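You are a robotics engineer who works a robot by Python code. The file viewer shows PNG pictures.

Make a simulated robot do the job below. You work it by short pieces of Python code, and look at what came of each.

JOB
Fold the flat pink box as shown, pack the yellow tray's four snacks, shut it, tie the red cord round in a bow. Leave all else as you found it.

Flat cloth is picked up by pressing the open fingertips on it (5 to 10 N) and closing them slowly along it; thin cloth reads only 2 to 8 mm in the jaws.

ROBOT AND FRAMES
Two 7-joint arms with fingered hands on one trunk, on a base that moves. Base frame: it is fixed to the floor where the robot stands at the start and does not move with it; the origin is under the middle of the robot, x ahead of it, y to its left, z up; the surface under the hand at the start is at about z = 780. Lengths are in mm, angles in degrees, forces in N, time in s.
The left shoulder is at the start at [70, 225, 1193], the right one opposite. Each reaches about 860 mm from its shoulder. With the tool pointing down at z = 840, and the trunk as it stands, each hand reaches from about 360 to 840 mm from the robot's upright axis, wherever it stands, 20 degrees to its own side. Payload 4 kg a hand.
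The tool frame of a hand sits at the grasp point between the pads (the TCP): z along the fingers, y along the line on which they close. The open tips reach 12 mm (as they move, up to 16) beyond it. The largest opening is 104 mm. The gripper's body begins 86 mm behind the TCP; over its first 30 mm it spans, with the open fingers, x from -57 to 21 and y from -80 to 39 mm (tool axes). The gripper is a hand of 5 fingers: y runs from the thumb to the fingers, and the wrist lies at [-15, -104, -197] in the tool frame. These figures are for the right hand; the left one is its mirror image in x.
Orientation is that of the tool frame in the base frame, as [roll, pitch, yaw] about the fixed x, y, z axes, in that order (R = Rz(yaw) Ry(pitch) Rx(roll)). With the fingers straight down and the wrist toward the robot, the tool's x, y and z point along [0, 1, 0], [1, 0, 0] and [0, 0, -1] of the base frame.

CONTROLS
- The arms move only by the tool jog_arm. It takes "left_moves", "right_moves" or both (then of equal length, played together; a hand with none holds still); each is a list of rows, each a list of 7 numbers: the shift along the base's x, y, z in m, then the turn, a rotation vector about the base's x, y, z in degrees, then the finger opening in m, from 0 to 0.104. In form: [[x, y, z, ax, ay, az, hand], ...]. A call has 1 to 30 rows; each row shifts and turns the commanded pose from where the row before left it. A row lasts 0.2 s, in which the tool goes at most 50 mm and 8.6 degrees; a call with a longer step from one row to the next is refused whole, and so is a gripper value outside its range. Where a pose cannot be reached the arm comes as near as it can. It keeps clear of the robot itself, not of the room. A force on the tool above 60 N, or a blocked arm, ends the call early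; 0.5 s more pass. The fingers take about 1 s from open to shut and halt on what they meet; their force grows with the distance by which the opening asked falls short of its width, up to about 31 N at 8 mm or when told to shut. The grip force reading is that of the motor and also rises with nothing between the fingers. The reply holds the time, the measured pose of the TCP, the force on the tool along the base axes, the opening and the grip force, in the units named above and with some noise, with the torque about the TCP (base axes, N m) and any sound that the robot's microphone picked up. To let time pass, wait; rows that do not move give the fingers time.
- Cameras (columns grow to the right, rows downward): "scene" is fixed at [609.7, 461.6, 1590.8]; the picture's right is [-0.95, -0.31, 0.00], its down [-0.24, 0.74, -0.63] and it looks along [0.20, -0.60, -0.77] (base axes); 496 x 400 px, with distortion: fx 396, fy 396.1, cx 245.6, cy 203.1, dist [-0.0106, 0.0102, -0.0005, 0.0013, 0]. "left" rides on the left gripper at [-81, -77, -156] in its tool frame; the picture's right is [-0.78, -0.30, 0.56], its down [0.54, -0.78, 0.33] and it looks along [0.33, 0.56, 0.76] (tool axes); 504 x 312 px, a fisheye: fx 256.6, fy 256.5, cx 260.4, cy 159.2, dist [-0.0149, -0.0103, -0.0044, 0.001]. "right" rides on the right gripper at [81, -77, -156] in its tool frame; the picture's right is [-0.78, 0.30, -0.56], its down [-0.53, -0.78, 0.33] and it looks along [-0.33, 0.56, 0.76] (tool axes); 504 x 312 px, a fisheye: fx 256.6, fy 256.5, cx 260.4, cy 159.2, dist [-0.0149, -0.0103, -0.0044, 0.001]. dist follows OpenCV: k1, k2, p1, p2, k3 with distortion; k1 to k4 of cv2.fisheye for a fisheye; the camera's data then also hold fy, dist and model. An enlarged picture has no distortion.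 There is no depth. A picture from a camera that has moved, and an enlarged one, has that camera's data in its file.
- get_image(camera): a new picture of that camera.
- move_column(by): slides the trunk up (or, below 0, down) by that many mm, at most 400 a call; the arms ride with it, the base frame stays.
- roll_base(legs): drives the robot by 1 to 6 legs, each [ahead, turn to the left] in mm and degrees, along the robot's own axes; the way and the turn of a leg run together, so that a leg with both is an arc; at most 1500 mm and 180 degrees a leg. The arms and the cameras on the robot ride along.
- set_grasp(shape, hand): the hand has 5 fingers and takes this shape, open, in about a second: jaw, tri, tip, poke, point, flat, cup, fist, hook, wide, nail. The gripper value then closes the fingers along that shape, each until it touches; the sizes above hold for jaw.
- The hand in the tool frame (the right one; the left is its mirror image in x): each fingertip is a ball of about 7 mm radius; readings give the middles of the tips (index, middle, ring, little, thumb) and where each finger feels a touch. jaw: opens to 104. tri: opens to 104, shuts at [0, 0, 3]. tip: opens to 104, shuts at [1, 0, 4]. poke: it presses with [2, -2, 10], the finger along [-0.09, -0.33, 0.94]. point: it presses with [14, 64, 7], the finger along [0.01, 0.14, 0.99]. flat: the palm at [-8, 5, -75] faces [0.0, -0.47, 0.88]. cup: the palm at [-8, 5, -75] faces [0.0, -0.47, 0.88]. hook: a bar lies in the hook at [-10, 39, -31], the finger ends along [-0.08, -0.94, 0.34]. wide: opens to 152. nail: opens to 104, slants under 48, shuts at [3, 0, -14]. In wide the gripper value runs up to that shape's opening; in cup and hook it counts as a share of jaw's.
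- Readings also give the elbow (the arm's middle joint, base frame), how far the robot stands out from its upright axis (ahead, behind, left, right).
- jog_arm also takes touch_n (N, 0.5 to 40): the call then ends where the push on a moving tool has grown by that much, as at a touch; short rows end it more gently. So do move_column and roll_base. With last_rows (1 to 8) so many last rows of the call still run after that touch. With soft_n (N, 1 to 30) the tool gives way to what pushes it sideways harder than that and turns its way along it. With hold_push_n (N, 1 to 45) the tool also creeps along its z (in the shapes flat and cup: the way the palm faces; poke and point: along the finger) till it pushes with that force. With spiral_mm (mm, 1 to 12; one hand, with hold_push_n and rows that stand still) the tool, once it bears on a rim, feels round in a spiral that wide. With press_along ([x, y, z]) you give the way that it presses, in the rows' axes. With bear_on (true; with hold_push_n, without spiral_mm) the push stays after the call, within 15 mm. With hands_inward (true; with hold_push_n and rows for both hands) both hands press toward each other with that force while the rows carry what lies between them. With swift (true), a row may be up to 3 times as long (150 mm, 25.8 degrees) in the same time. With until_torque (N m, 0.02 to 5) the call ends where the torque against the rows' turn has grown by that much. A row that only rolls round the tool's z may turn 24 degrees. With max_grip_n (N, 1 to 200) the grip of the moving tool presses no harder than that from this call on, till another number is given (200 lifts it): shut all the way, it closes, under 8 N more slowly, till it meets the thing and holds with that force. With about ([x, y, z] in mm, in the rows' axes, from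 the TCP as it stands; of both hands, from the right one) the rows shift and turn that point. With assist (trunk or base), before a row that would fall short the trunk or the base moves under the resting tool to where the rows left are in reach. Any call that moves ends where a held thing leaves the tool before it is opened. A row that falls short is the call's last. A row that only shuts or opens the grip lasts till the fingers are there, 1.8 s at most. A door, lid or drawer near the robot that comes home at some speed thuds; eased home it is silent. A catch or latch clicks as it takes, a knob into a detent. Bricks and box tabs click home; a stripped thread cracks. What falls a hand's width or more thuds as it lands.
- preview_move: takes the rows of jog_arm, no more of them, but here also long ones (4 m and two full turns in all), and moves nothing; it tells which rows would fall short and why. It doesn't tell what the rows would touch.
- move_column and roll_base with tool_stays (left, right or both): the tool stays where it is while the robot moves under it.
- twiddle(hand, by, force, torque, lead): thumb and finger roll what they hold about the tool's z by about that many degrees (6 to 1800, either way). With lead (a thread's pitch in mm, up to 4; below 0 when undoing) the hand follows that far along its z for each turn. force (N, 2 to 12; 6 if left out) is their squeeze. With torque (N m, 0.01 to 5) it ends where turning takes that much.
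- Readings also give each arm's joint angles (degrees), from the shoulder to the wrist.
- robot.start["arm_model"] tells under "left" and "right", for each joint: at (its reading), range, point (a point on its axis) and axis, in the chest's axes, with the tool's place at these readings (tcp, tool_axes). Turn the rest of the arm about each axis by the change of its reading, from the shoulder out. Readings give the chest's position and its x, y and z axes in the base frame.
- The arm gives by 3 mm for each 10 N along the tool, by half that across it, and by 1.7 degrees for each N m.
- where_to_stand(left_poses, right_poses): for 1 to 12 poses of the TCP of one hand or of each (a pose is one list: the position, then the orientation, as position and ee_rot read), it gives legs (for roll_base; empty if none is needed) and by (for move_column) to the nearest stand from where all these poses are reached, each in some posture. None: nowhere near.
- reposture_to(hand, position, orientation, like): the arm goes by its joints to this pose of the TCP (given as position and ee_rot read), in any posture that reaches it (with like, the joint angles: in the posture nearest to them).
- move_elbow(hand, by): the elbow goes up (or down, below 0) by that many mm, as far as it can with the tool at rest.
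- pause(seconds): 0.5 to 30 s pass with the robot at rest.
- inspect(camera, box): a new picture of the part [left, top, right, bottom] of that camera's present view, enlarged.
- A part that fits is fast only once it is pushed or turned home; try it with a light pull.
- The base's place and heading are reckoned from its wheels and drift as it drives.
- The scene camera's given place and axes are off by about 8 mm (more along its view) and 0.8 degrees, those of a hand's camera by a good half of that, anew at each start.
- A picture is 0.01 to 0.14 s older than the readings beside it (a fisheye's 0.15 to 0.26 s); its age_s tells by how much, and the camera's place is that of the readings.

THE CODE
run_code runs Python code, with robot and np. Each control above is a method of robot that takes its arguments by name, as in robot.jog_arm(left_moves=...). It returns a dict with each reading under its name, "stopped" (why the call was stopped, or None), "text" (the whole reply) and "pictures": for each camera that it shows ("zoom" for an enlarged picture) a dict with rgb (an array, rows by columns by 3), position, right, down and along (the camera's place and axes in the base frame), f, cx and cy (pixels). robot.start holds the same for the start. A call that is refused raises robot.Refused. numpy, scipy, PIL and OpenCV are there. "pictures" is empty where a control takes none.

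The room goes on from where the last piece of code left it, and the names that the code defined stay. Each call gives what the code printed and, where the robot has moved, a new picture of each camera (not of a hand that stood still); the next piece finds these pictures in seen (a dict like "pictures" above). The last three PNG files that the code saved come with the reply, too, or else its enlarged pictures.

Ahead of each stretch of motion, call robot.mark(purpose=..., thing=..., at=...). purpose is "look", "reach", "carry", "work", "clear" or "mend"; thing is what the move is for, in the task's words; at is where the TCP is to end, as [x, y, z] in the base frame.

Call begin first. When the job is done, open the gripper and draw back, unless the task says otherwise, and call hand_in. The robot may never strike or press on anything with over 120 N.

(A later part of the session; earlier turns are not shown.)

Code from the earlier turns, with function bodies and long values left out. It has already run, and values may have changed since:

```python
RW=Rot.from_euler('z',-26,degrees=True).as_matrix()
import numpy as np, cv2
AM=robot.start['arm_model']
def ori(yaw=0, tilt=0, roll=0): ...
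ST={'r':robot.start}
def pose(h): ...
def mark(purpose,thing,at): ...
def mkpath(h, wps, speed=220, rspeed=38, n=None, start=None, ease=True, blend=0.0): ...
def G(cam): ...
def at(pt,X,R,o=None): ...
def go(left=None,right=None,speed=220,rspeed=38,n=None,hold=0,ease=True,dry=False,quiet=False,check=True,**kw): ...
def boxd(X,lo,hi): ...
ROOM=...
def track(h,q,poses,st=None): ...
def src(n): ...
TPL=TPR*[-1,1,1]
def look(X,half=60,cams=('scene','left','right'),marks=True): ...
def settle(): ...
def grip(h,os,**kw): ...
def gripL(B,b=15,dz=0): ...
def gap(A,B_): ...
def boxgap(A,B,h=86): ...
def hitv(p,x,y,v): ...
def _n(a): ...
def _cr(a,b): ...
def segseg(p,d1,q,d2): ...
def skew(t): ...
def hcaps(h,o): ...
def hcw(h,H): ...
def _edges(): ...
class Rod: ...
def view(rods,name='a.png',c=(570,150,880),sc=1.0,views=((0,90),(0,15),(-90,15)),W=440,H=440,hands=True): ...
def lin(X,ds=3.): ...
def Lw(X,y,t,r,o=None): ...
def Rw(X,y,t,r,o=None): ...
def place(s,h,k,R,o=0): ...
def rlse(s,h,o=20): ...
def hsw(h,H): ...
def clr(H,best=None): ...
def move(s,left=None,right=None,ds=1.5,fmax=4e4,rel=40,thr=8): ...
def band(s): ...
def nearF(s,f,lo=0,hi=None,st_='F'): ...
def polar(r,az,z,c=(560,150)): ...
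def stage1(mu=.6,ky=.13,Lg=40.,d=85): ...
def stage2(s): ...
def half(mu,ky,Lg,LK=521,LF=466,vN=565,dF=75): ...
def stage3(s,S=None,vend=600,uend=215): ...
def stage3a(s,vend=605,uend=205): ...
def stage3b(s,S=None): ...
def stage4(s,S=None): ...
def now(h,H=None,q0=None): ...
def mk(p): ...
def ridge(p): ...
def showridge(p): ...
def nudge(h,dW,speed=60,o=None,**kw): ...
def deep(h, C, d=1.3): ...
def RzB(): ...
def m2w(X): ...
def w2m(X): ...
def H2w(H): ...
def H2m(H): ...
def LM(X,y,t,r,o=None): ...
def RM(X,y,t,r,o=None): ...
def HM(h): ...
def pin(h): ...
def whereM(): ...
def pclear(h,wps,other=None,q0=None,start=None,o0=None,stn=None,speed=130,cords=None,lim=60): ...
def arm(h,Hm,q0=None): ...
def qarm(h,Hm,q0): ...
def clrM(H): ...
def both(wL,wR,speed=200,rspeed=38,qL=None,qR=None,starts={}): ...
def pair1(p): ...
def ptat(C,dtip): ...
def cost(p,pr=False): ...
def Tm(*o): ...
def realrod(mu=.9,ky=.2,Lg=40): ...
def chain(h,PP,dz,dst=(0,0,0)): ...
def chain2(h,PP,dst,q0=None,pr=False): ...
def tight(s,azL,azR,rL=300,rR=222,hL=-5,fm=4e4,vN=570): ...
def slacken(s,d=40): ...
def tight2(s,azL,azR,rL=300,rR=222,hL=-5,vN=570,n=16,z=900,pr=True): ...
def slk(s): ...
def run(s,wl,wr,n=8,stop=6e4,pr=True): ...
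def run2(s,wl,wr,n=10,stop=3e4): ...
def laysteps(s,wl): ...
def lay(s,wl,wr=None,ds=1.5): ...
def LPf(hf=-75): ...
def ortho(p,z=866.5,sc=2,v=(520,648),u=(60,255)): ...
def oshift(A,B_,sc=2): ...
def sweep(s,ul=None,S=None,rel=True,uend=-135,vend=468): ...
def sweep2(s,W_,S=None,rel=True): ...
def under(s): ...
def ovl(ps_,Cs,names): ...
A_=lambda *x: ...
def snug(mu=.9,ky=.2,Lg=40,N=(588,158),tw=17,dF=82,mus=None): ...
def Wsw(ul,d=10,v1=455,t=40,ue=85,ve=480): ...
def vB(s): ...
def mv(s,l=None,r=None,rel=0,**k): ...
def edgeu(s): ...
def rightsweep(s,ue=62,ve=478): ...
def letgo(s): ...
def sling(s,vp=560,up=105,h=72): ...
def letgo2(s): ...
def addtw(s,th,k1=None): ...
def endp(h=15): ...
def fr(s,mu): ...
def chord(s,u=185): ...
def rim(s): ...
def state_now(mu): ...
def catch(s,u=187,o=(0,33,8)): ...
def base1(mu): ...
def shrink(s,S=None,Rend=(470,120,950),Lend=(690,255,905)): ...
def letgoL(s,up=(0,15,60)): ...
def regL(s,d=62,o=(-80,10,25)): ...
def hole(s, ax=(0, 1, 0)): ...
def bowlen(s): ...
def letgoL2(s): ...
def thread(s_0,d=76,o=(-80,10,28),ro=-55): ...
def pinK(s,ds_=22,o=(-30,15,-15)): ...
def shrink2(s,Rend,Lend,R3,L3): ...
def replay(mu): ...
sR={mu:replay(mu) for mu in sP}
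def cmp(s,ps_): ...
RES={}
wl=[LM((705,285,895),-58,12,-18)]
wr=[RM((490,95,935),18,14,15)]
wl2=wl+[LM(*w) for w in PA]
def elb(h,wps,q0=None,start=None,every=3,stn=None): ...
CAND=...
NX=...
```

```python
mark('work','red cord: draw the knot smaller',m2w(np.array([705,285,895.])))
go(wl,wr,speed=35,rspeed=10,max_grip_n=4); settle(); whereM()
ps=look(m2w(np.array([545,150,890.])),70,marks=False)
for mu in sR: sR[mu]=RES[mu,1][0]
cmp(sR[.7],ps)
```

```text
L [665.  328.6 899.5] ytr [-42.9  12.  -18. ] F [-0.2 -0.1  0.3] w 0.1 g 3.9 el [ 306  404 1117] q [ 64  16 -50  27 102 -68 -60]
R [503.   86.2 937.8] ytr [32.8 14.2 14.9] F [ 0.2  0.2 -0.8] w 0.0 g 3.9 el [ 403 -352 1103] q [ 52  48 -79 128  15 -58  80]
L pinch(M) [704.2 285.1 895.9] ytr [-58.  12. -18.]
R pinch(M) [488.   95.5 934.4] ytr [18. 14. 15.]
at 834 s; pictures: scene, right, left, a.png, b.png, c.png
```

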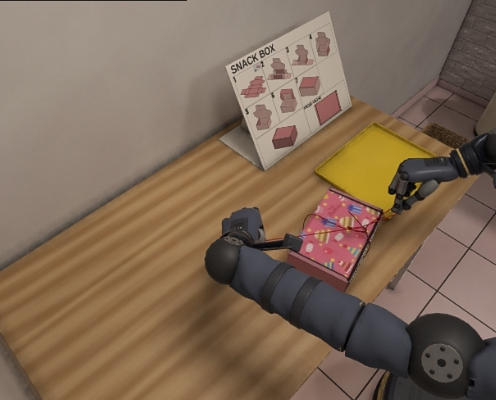

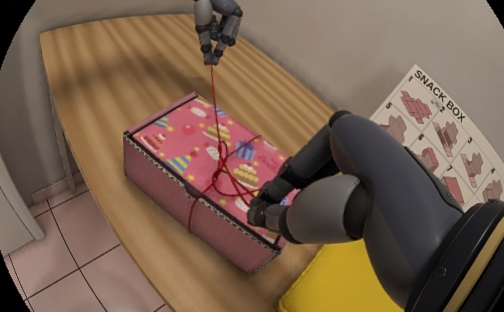

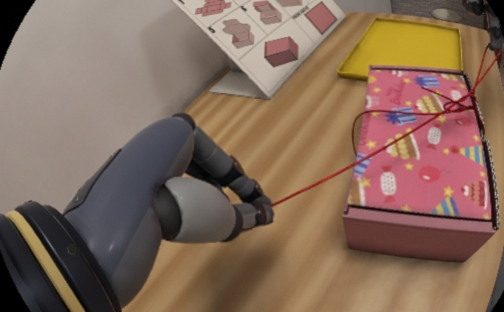

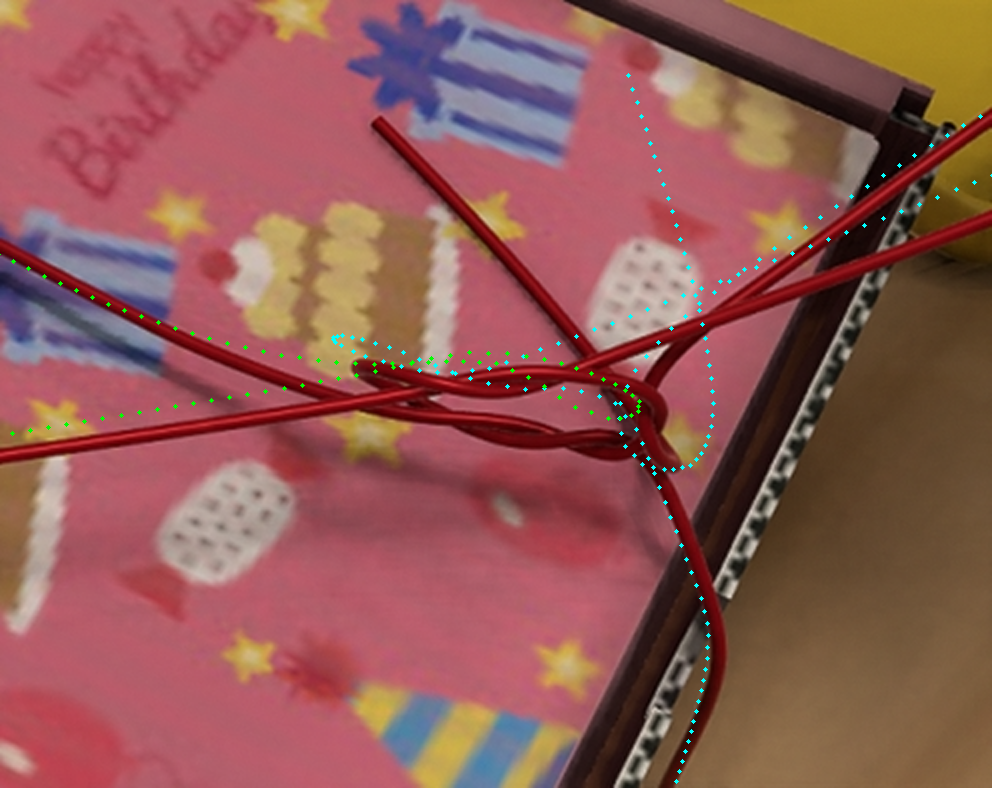

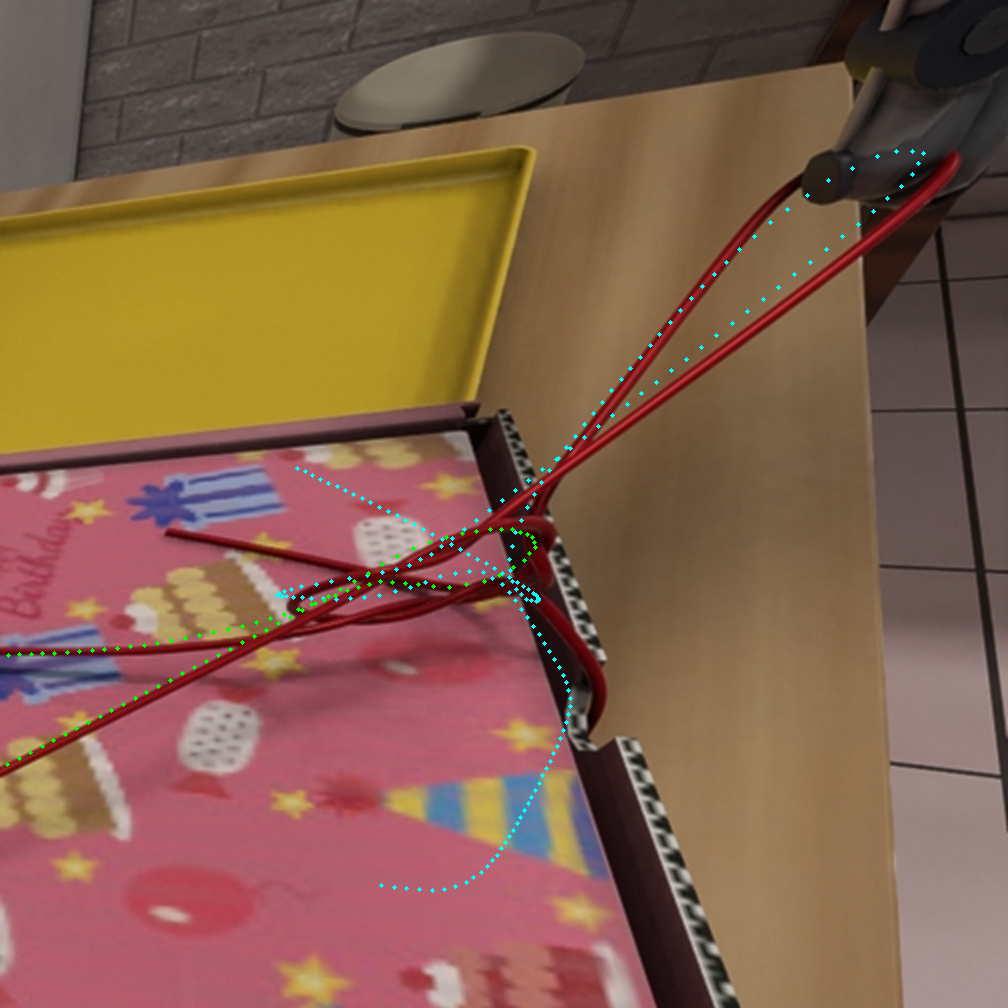

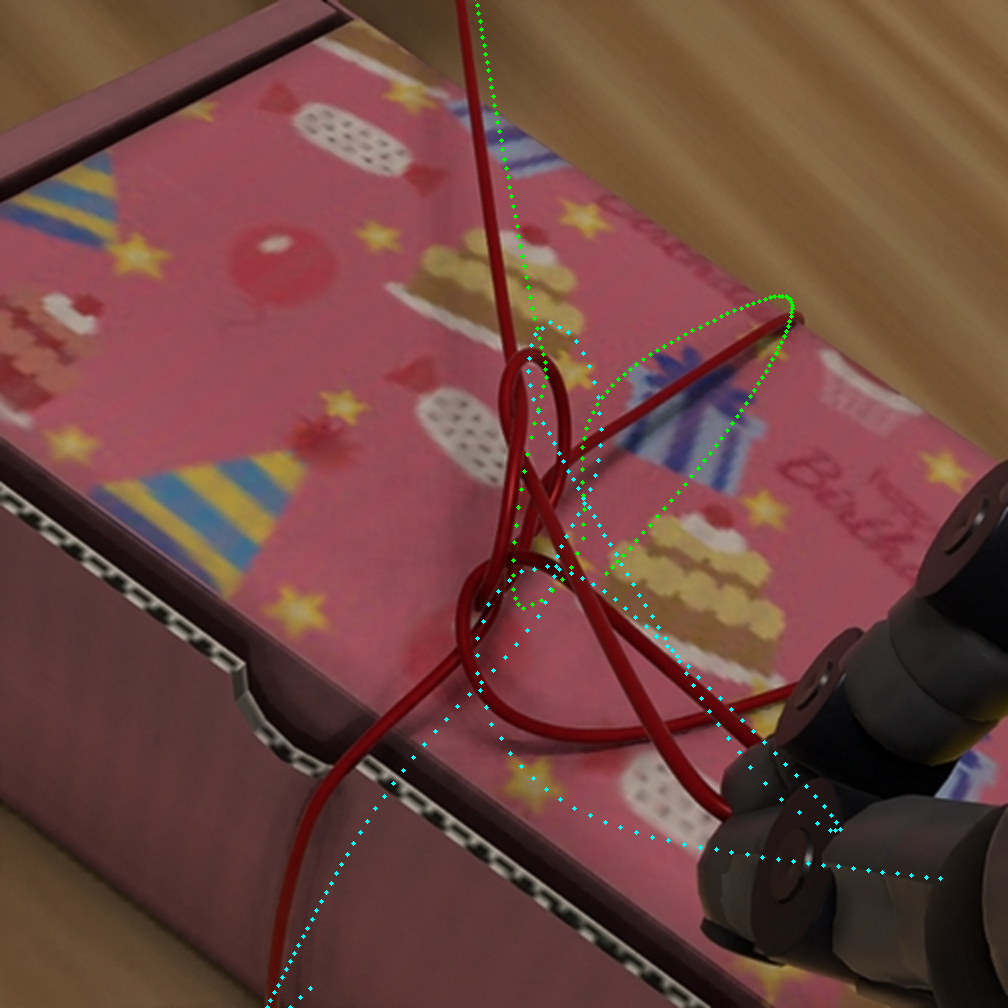

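```python
pa,pb,pc=ps
print('back apex'); Tm((pa,357,368),(pb,292,603),(pc,527,352))
print('F tip'); Tm((pa,378,122),(pb,168,533))
for mu in sR: print(mu,hole(sR[mu]),bowlen(sR[mu]))
s=sR[.7]; F=m2w(lin(s.x[:s.nF],2.5)); 
ps2=look(m2w(np.array([545,150,890.])),38,marks=False)
```

```text
back apex
[565. 164. 898.] [1.8 2.8 2.9]
F tip
[581.  96. 869.] [0.7 0.7]
0.5 [  9.3 548.  893.  150.3] F loop [163] tail 94 | K loop [] tail 215
0.7 [  9.5 542.  896.  147.1] F loop [165] tail 97 | K loop [] tail 212
0.9 [  9.8 544.  899.  149.1] F loop [161] tail 98 | K loop [] tail 212
at 834 s; pictures: a.png, b.png, c.png
```

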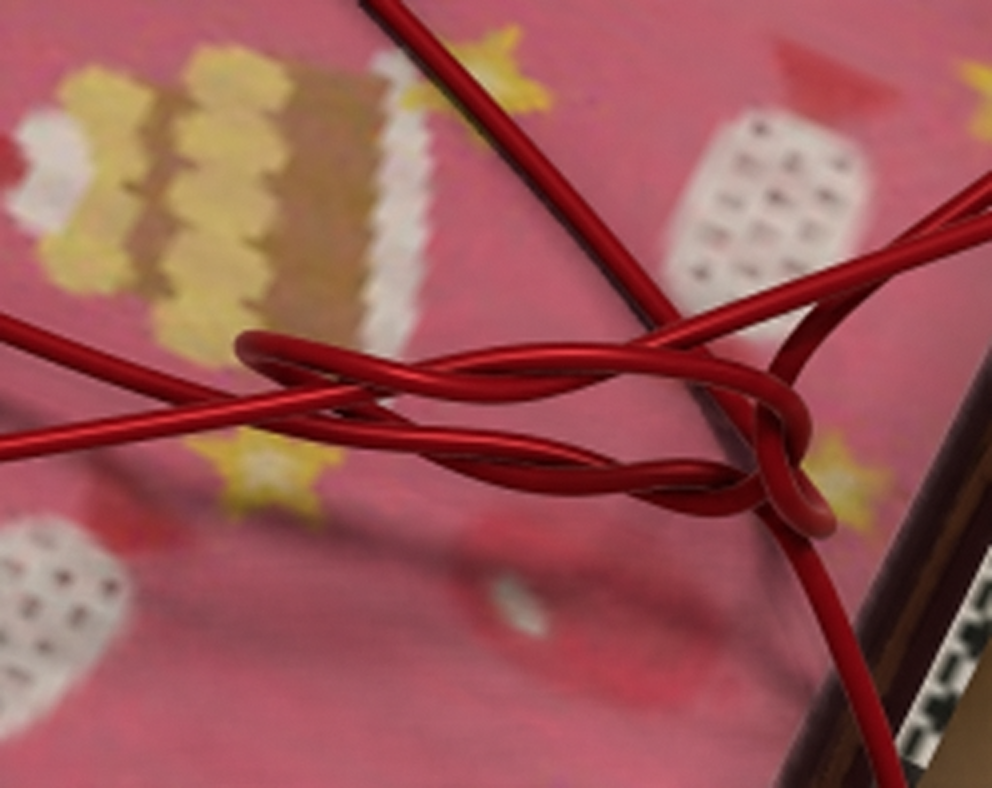

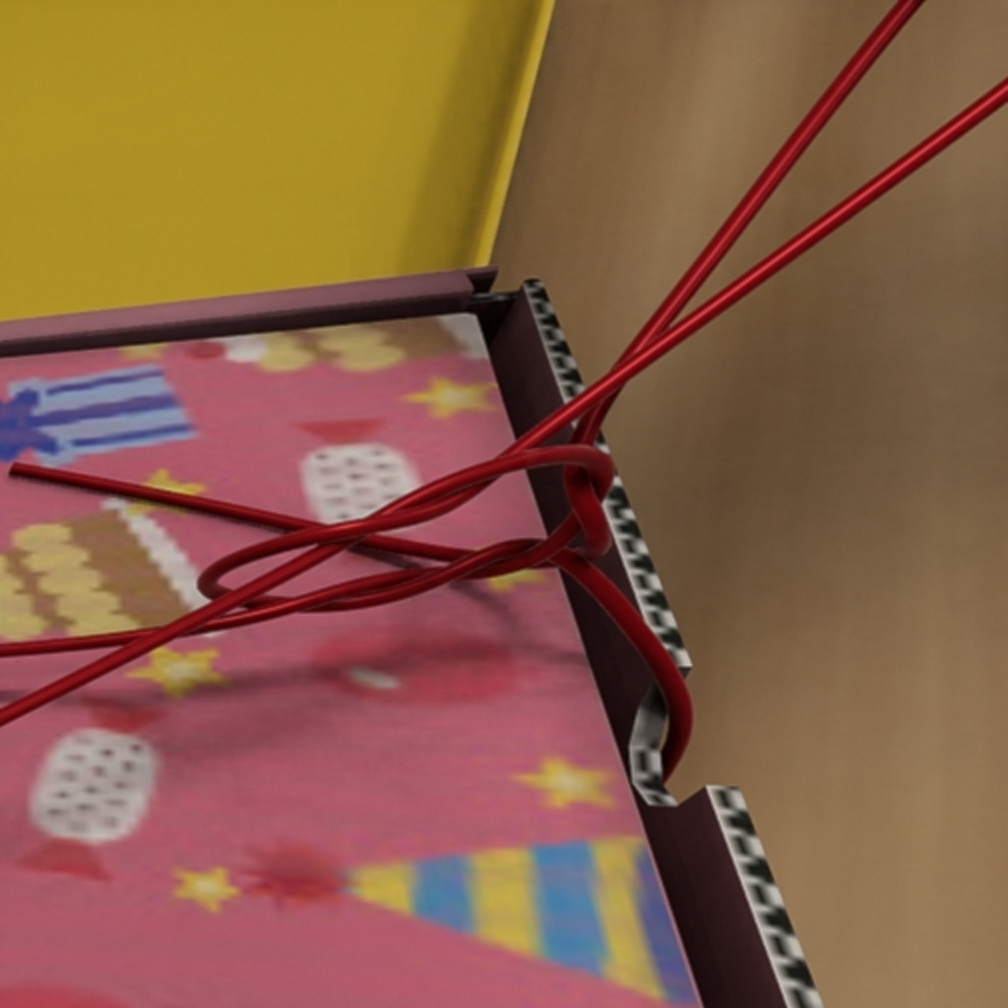

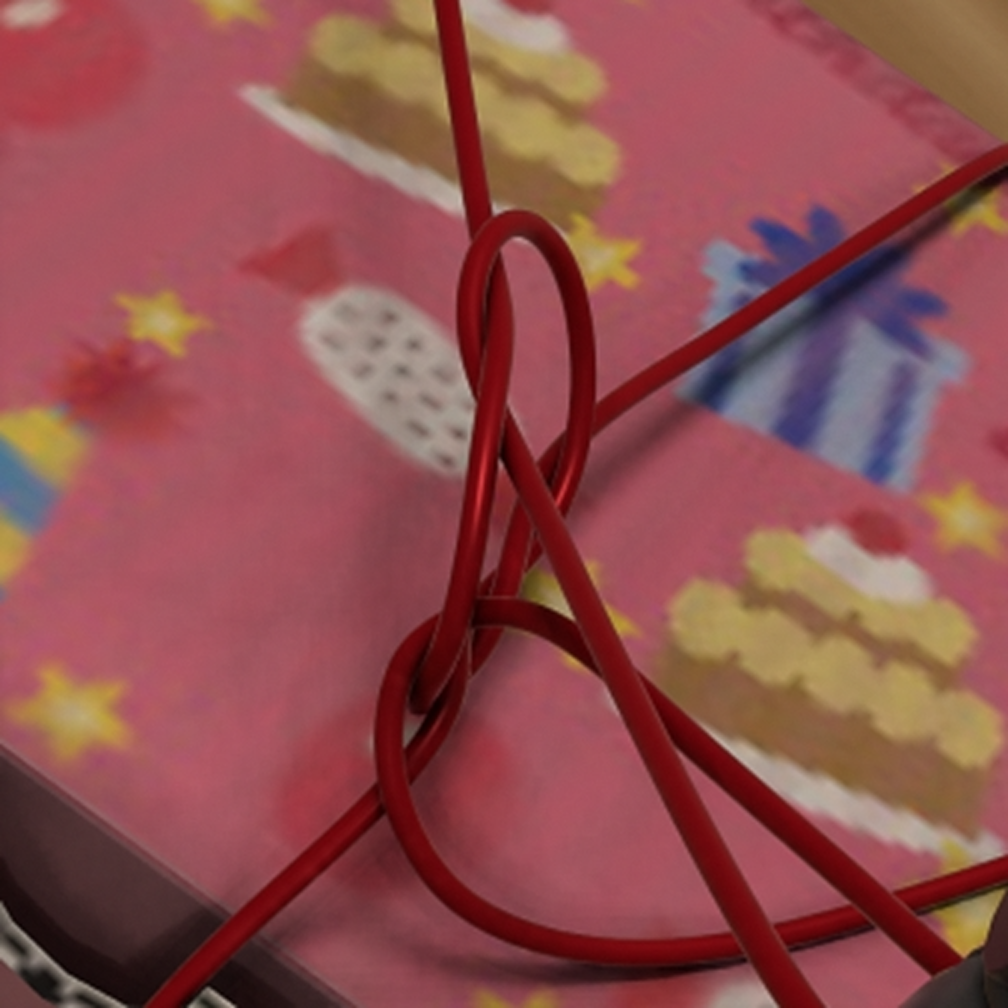

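```python
P=[((640,273,908),-35,23,-6),((545,262,915),0,28,4),((468,243,892),12,27,0),((442,228,853),10,22,-10)]
wl=[LM(*w) for w in P]
pc_=pclear('left',wl,other=now('right'),lim=90); print(pc_)
for mu in sR:
    a=mv(sR[mu],l=P,rel=30); RES[mu,'laid']=a; print(mu,hole(a))
assert pc_[0]['door'][0]>=35
mark('carry','red cord: lay the left tail over the front edge',m2w(np.array([442,228,853.])))
go(wl,None,speed=110,rspeed=30,max_grip_n=4); settle(); whereM()
ps=look(m2w(np.array([510,180,870.])),100,marks=False); cmp(RES[.7,'laid'],ps)
```

```text
({'door': (41, 'upper'), 'table': (65, 'thumb'), 'box': (30, 'thumb'), 'joint': (79, 'q4/4'), 'trunk': (83, 'wrist'), 'other': (49, 'cam/cam')}, array([ -5.,  19., -46., 124., -38., -70.,  68.]), array([  2., 343., 928.]))
0.5 [ 12.3 545.  882.  135.8]
0.7 [ 10. 543. 885. 139.]
0.9 [  8. 537. 882. 135.]
L [422.8 204.3 857. ] ytr [ 25.1  22.  -10. ] F [ 0.5 -0.1  0.6] w 0.1 g 4.2 el [ 10 349 932] q [ -4  20 -48 124 -39 -71  70]
L pinch(M) [441.4 226.7 853.3] ytr [ 10.  22. -10.]
R pinch(M) [488.   95.5 934.4] ytr [18. 14. 15.]
at 838 s; pictures: scene, left, a.png, b.png, c.png
```

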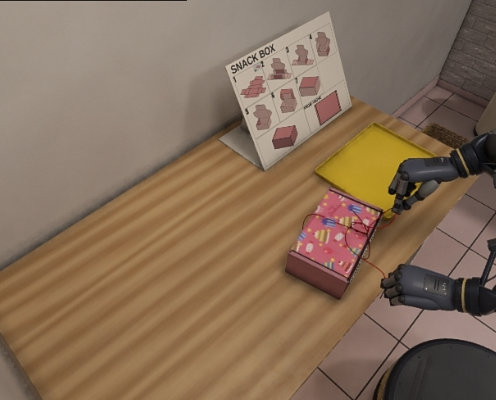

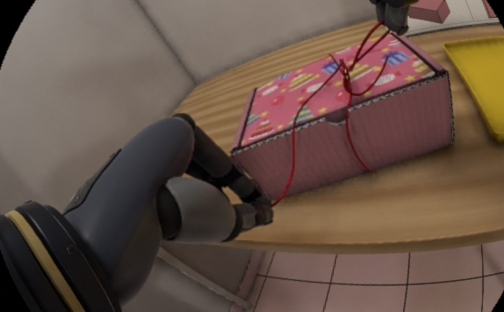

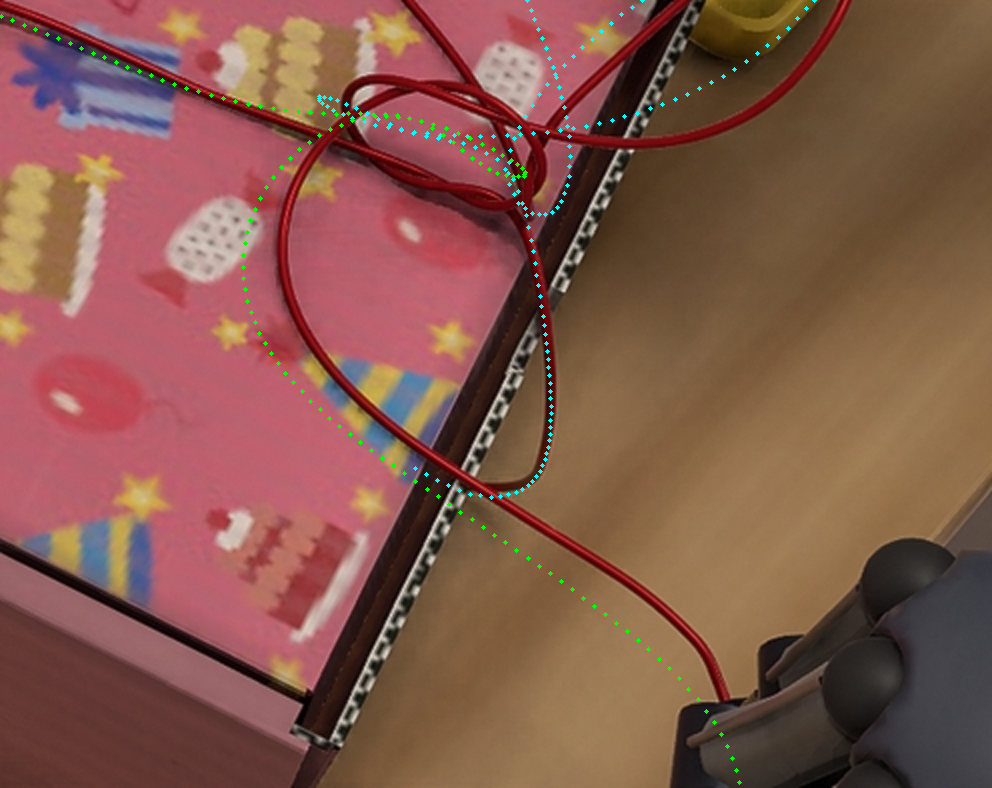

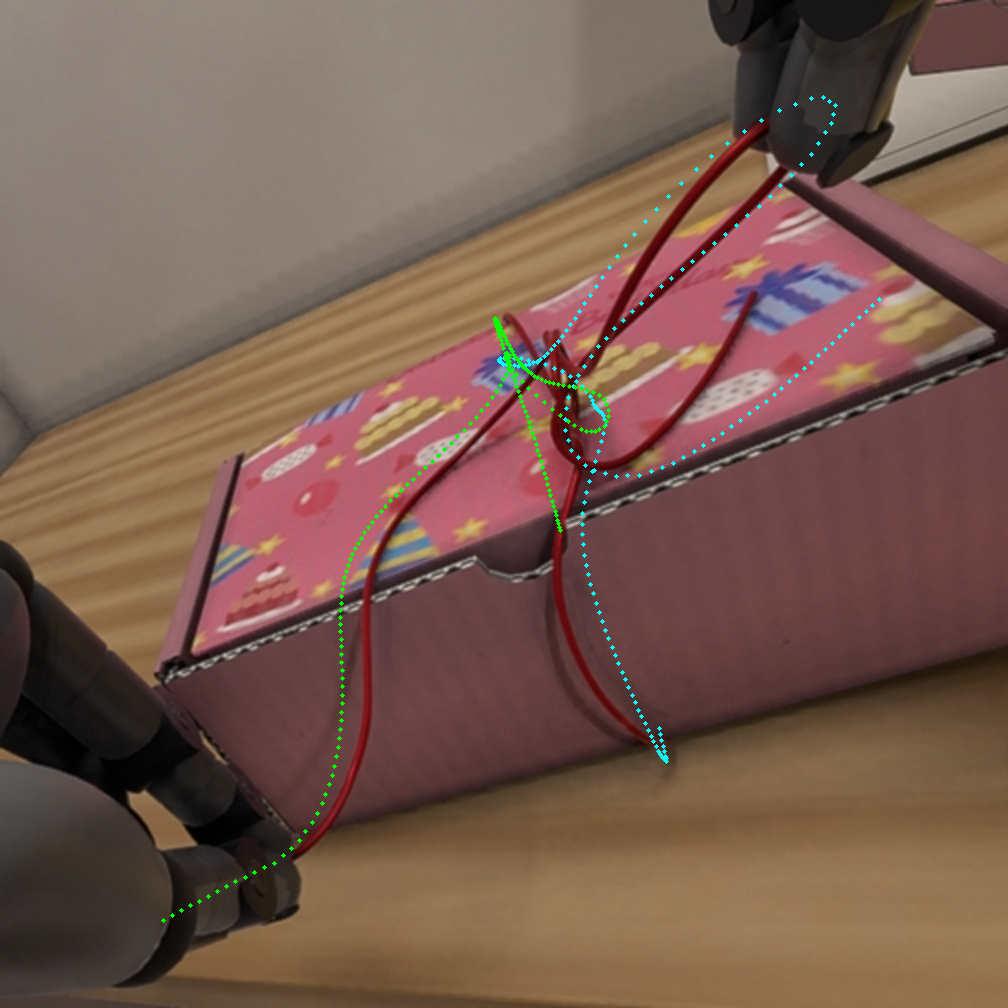

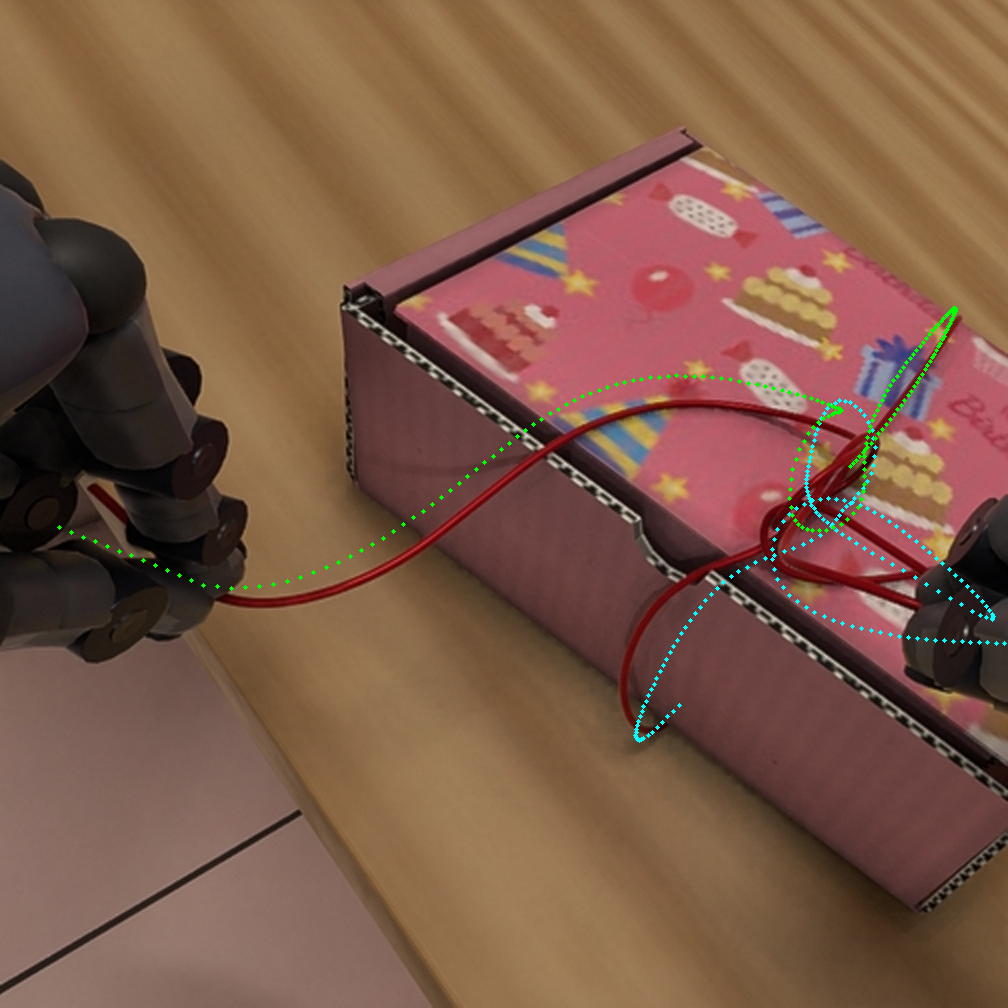

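```python
src('clrM'); src('ori')
b=letgoL(RES[.7,'laid'])
for d in (70,76,82,88,94):
    k=b.idx('K',d); X=(b.x[k]+b.x[k+1])/2; t=b.x[k+1]-b.x[k]; t/=_n(t)
    for o in [(-80,10,28),(-80,10,15),(-70,10,20),(-60,10,20),(-80,25,20)]:
        R=ori(*o); print(d,X.round(),t.round(2),o,'dir',(t@R).round(2),'z',R[:,2].round(2),clrM({'left':at(TPL,X,R,10)}))
c=regL(b,82,(-80,10,28)); view([b,c],'a.png',c=(510,190,860),sc=1.4)
```

```text
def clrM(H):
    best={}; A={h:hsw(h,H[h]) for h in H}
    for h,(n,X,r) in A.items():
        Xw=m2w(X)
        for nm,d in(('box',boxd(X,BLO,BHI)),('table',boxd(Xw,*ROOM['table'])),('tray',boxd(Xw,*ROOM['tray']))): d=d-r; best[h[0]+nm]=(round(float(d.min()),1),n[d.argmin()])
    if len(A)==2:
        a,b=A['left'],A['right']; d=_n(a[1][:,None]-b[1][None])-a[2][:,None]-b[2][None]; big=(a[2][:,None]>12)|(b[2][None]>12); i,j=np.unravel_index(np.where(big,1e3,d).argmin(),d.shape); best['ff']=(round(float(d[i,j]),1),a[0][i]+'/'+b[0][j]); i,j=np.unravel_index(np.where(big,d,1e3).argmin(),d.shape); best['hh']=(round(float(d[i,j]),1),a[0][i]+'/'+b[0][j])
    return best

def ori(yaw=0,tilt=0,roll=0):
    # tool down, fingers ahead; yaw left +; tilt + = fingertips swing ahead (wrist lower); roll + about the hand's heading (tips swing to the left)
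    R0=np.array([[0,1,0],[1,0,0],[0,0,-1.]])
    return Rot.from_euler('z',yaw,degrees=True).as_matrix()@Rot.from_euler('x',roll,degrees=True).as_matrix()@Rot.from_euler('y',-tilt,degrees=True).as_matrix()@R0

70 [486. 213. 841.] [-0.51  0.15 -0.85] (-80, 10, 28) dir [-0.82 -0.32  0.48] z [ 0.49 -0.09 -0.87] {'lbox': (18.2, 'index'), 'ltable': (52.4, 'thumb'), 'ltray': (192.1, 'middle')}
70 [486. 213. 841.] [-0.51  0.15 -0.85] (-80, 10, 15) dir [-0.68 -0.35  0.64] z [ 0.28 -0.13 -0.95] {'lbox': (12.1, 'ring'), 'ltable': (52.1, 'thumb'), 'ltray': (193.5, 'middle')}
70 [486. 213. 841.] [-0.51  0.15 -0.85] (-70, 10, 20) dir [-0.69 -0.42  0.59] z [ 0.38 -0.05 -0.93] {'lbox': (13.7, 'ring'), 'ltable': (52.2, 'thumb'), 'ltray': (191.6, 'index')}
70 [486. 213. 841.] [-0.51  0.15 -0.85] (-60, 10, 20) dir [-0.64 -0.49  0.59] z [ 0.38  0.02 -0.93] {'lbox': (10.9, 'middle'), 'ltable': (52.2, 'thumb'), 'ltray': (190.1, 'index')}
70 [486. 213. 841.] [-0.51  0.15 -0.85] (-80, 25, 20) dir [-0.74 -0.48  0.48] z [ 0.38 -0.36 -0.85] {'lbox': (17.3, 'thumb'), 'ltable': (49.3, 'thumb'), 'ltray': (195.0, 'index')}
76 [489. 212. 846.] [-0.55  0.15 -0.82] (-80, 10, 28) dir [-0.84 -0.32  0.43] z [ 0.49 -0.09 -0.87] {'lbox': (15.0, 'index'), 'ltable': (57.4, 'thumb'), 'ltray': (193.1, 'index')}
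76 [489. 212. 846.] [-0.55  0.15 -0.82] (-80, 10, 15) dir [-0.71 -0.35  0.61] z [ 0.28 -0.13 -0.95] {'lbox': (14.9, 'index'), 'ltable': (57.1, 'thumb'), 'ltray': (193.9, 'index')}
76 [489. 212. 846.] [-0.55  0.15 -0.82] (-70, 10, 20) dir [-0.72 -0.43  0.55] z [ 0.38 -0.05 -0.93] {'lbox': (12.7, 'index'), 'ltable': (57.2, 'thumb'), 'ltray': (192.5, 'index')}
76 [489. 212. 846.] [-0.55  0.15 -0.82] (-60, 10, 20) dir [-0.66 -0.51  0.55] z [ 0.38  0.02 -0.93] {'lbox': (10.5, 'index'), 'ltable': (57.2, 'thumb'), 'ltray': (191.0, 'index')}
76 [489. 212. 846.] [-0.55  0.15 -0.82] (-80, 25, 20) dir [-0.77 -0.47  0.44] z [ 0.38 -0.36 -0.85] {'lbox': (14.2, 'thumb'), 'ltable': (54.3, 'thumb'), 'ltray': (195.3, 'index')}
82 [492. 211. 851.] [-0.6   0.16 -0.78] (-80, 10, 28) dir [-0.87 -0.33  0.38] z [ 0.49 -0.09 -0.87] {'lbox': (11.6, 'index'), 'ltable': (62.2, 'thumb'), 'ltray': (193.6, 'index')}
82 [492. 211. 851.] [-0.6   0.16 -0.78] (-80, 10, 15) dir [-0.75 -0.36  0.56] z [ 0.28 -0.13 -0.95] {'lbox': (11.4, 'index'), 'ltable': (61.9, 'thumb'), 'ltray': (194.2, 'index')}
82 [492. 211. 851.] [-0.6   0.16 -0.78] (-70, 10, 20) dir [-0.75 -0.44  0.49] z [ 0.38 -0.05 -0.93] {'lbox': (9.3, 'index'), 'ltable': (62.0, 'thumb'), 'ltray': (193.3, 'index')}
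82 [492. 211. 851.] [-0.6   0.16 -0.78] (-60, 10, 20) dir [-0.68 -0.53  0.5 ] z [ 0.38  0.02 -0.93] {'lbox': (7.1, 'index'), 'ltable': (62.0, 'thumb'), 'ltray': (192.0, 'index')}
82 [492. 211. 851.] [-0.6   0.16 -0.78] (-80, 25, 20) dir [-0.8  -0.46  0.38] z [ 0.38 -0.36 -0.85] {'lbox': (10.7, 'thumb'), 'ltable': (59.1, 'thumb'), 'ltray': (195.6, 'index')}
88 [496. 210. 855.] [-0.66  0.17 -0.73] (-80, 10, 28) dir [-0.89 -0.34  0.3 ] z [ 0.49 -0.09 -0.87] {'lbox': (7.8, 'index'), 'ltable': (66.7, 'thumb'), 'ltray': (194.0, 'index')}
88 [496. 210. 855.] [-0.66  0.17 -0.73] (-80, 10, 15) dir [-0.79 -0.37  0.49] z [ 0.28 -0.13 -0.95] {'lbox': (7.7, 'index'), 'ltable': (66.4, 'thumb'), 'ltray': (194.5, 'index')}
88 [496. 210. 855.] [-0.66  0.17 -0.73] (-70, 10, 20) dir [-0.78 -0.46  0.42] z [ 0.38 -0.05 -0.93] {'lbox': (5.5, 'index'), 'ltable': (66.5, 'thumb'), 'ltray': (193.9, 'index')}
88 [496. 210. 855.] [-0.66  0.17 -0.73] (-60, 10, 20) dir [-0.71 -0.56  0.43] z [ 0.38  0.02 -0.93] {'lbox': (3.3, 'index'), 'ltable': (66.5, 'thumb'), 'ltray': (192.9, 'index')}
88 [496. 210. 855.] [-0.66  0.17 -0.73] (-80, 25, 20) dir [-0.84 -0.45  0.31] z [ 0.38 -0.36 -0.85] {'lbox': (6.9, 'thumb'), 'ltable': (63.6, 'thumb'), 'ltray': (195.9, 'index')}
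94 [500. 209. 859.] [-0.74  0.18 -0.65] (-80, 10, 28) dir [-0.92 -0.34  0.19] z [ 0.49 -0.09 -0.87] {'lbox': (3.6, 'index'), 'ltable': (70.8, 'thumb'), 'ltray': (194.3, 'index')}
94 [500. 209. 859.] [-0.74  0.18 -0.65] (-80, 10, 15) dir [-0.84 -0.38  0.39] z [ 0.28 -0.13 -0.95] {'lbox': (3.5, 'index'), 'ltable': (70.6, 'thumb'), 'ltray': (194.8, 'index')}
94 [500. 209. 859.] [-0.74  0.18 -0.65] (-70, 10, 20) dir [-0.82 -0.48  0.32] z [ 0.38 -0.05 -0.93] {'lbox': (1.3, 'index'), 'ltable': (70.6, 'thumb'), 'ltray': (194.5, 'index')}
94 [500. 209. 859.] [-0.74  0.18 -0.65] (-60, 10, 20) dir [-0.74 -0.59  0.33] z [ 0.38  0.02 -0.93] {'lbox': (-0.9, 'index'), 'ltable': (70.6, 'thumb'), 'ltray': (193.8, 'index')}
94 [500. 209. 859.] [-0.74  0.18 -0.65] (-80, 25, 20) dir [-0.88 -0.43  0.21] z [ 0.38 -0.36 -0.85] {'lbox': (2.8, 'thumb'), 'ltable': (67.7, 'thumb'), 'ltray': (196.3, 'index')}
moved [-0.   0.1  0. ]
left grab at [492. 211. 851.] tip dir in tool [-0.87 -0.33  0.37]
at 838 s; pictures: a.png
```

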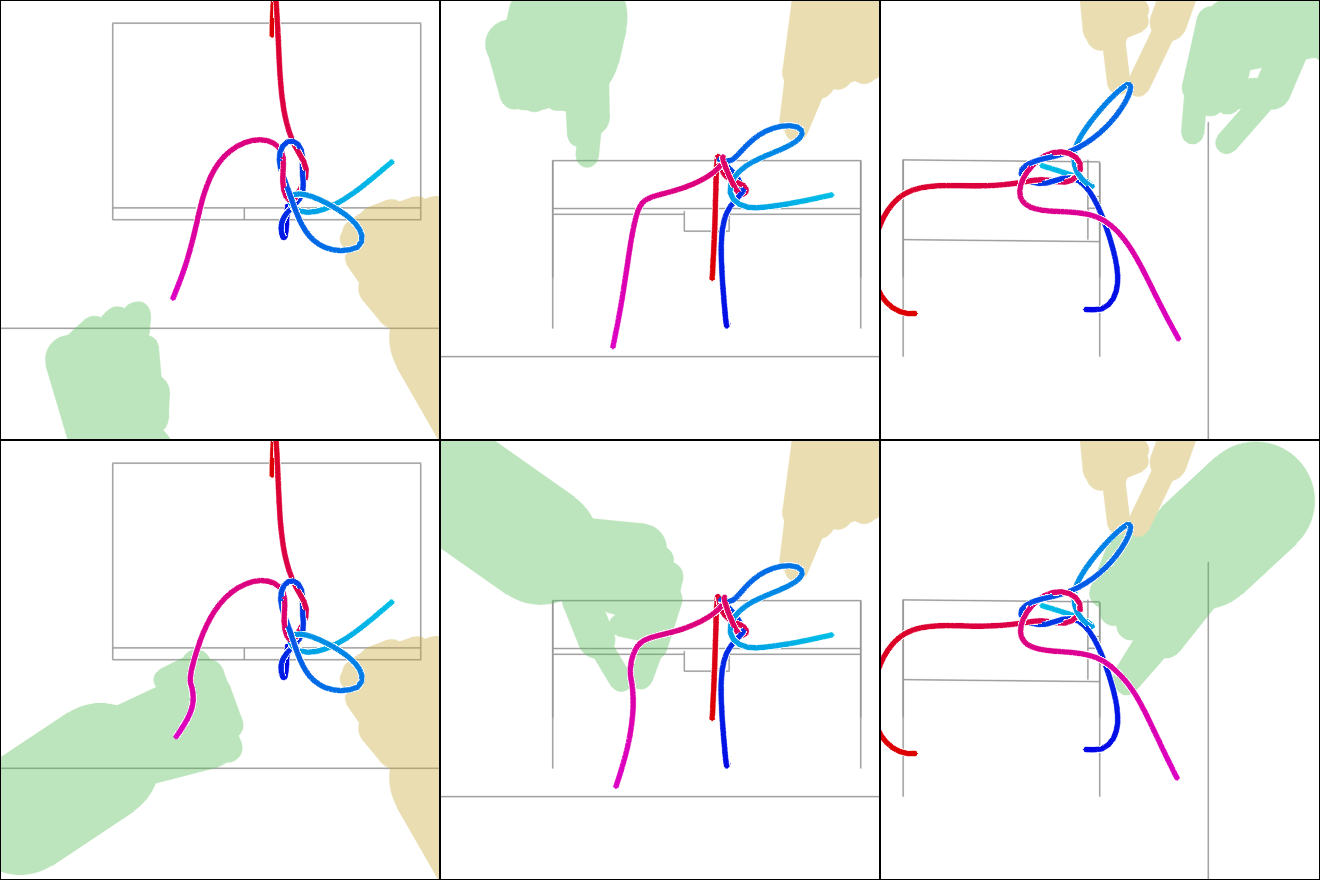

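```python
X0=np.array([441.4,226.7,853.3]); R0=ori(10,22,-10)
X1=X0-R0[:,2]*28+[0,2,3]
print(X1)
mark('clear','red cord: let the left tail hang',m2w(X1))
grip('left',[5,10,14,16])
wl=[LM(X1,4,20,-7,16)]
print(pclear('left',wl,other=now('right'),lim=70))
go(wl,None,speed=60,rspeed=25); robot.pause(seconds=0.5); settle(); whereM()
ps=look(m2w(np.array([500,185,850.])),100,marks=False); cmp(b,ps)
```

```text
[430.28754223 231.3182247  881.86673976]
  >>  Lmean [ 0.02  0.08 -0.05] | Rmean [-0.14 -0.    0.1 ]
left w 15.9 g 0.0 [-0.7 15.   4. ] [  0.1 -15.5   2.4] d 30.6 
({'box': (53, 'index'), 'joint': (51, 'q4/4'), 'other': (62, 'cam/cam')}, array([ -1.,  24., -47., 131., -30., -75.,  60.]), array([ 16., 373., 937.]))
L [412.8 206.4 887.7] ytr [19.  20.5 -6.7] F [-0.  -0.4  0.2] w 15.9 g 0.0 el [ 19 370 938] q [ -2  24 -47 131 -30 -75  60]
L pinch(M) [431.  231.1 883.3] ytr [ 4. 20. -7.]
R pinch(M) [487.8  95.5 934.4] ytr [18. 14. 15.]
at 843 s; pictures: scene, left, a.png, b.png, c.png
```

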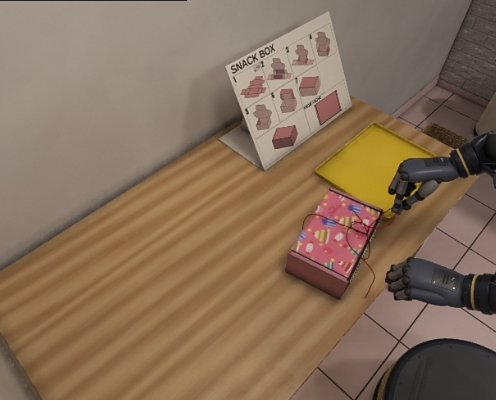

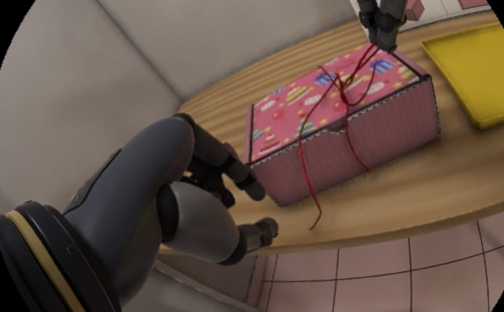

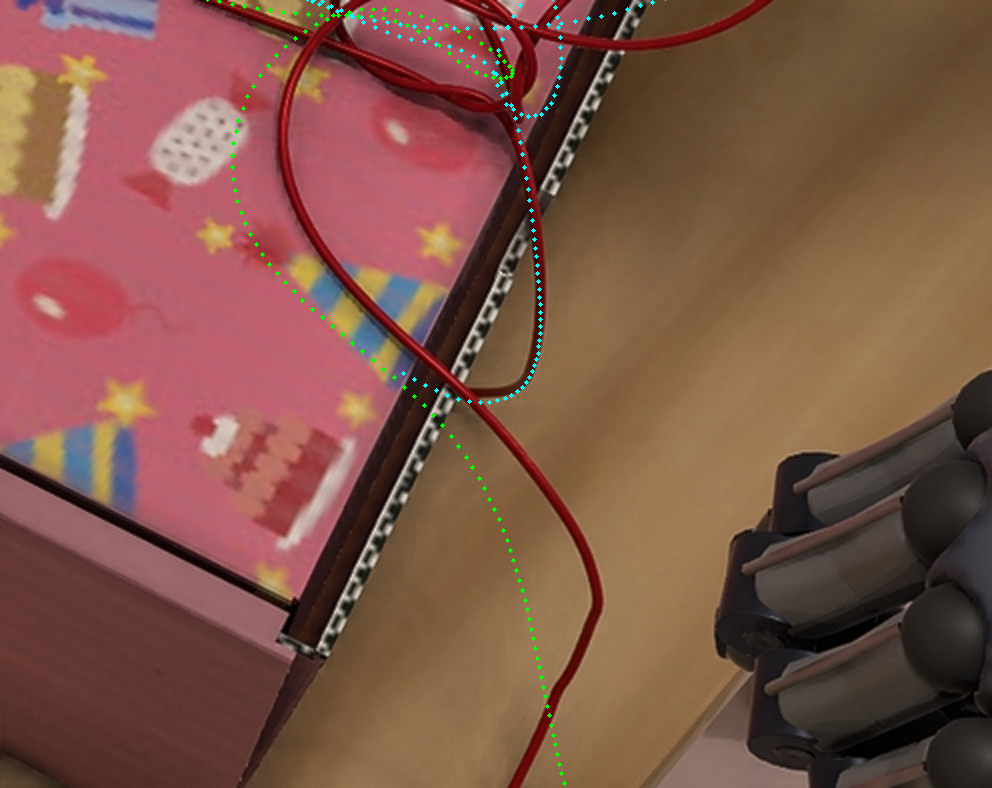

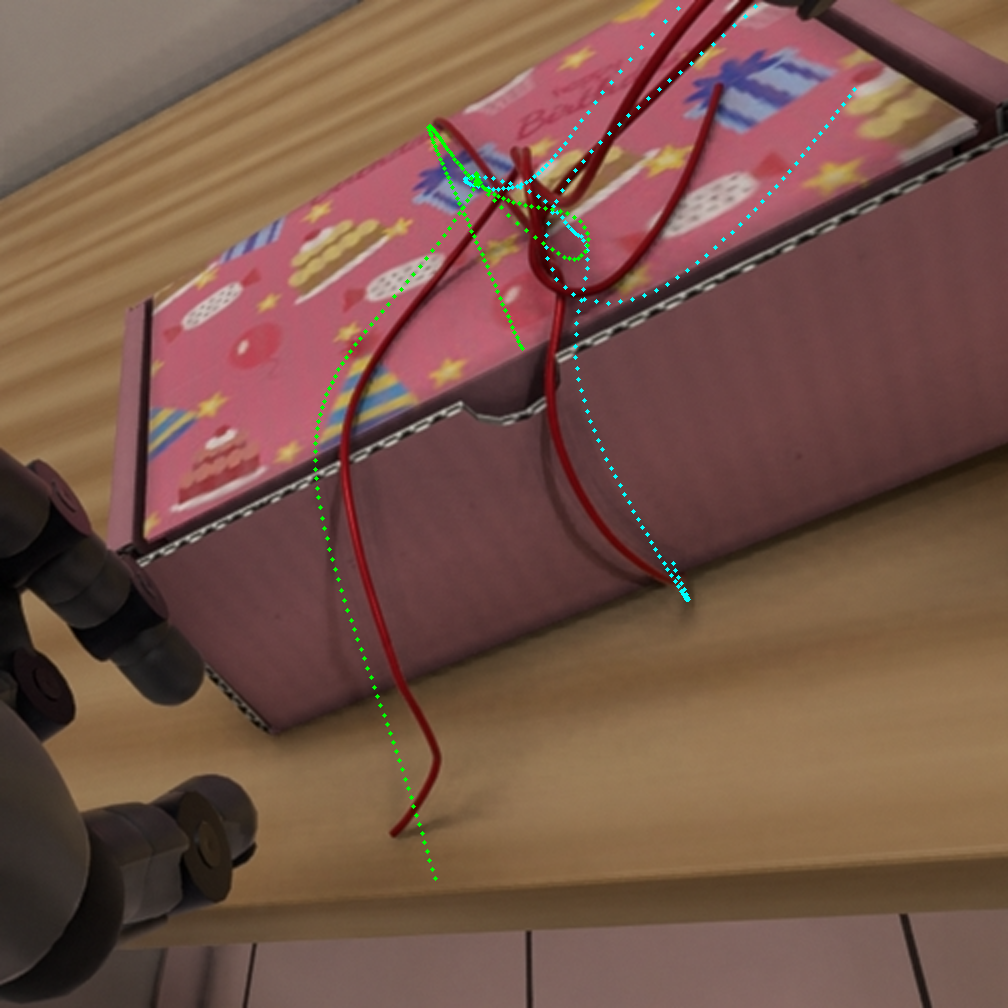

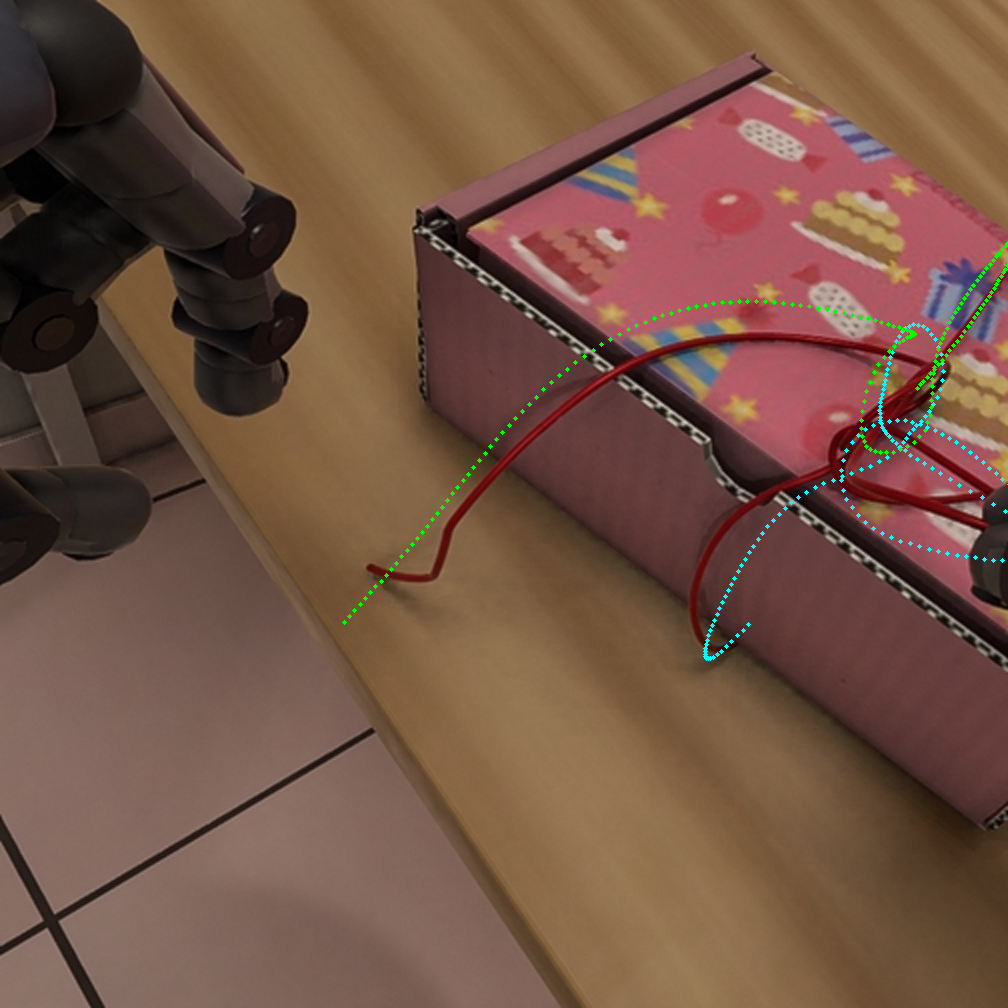

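```python
ps=look(m2w(np.array([485,200,830.])),90,marks=False)
pa,pb,pc=ps
for p in ps: G(p) if False else None
src('G'); src('T2')
```

```text
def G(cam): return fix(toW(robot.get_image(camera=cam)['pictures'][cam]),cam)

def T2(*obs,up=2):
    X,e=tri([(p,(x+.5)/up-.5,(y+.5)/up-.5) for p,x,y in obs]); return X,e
at 843 s; pictures: a.png, b.png, c.png
```

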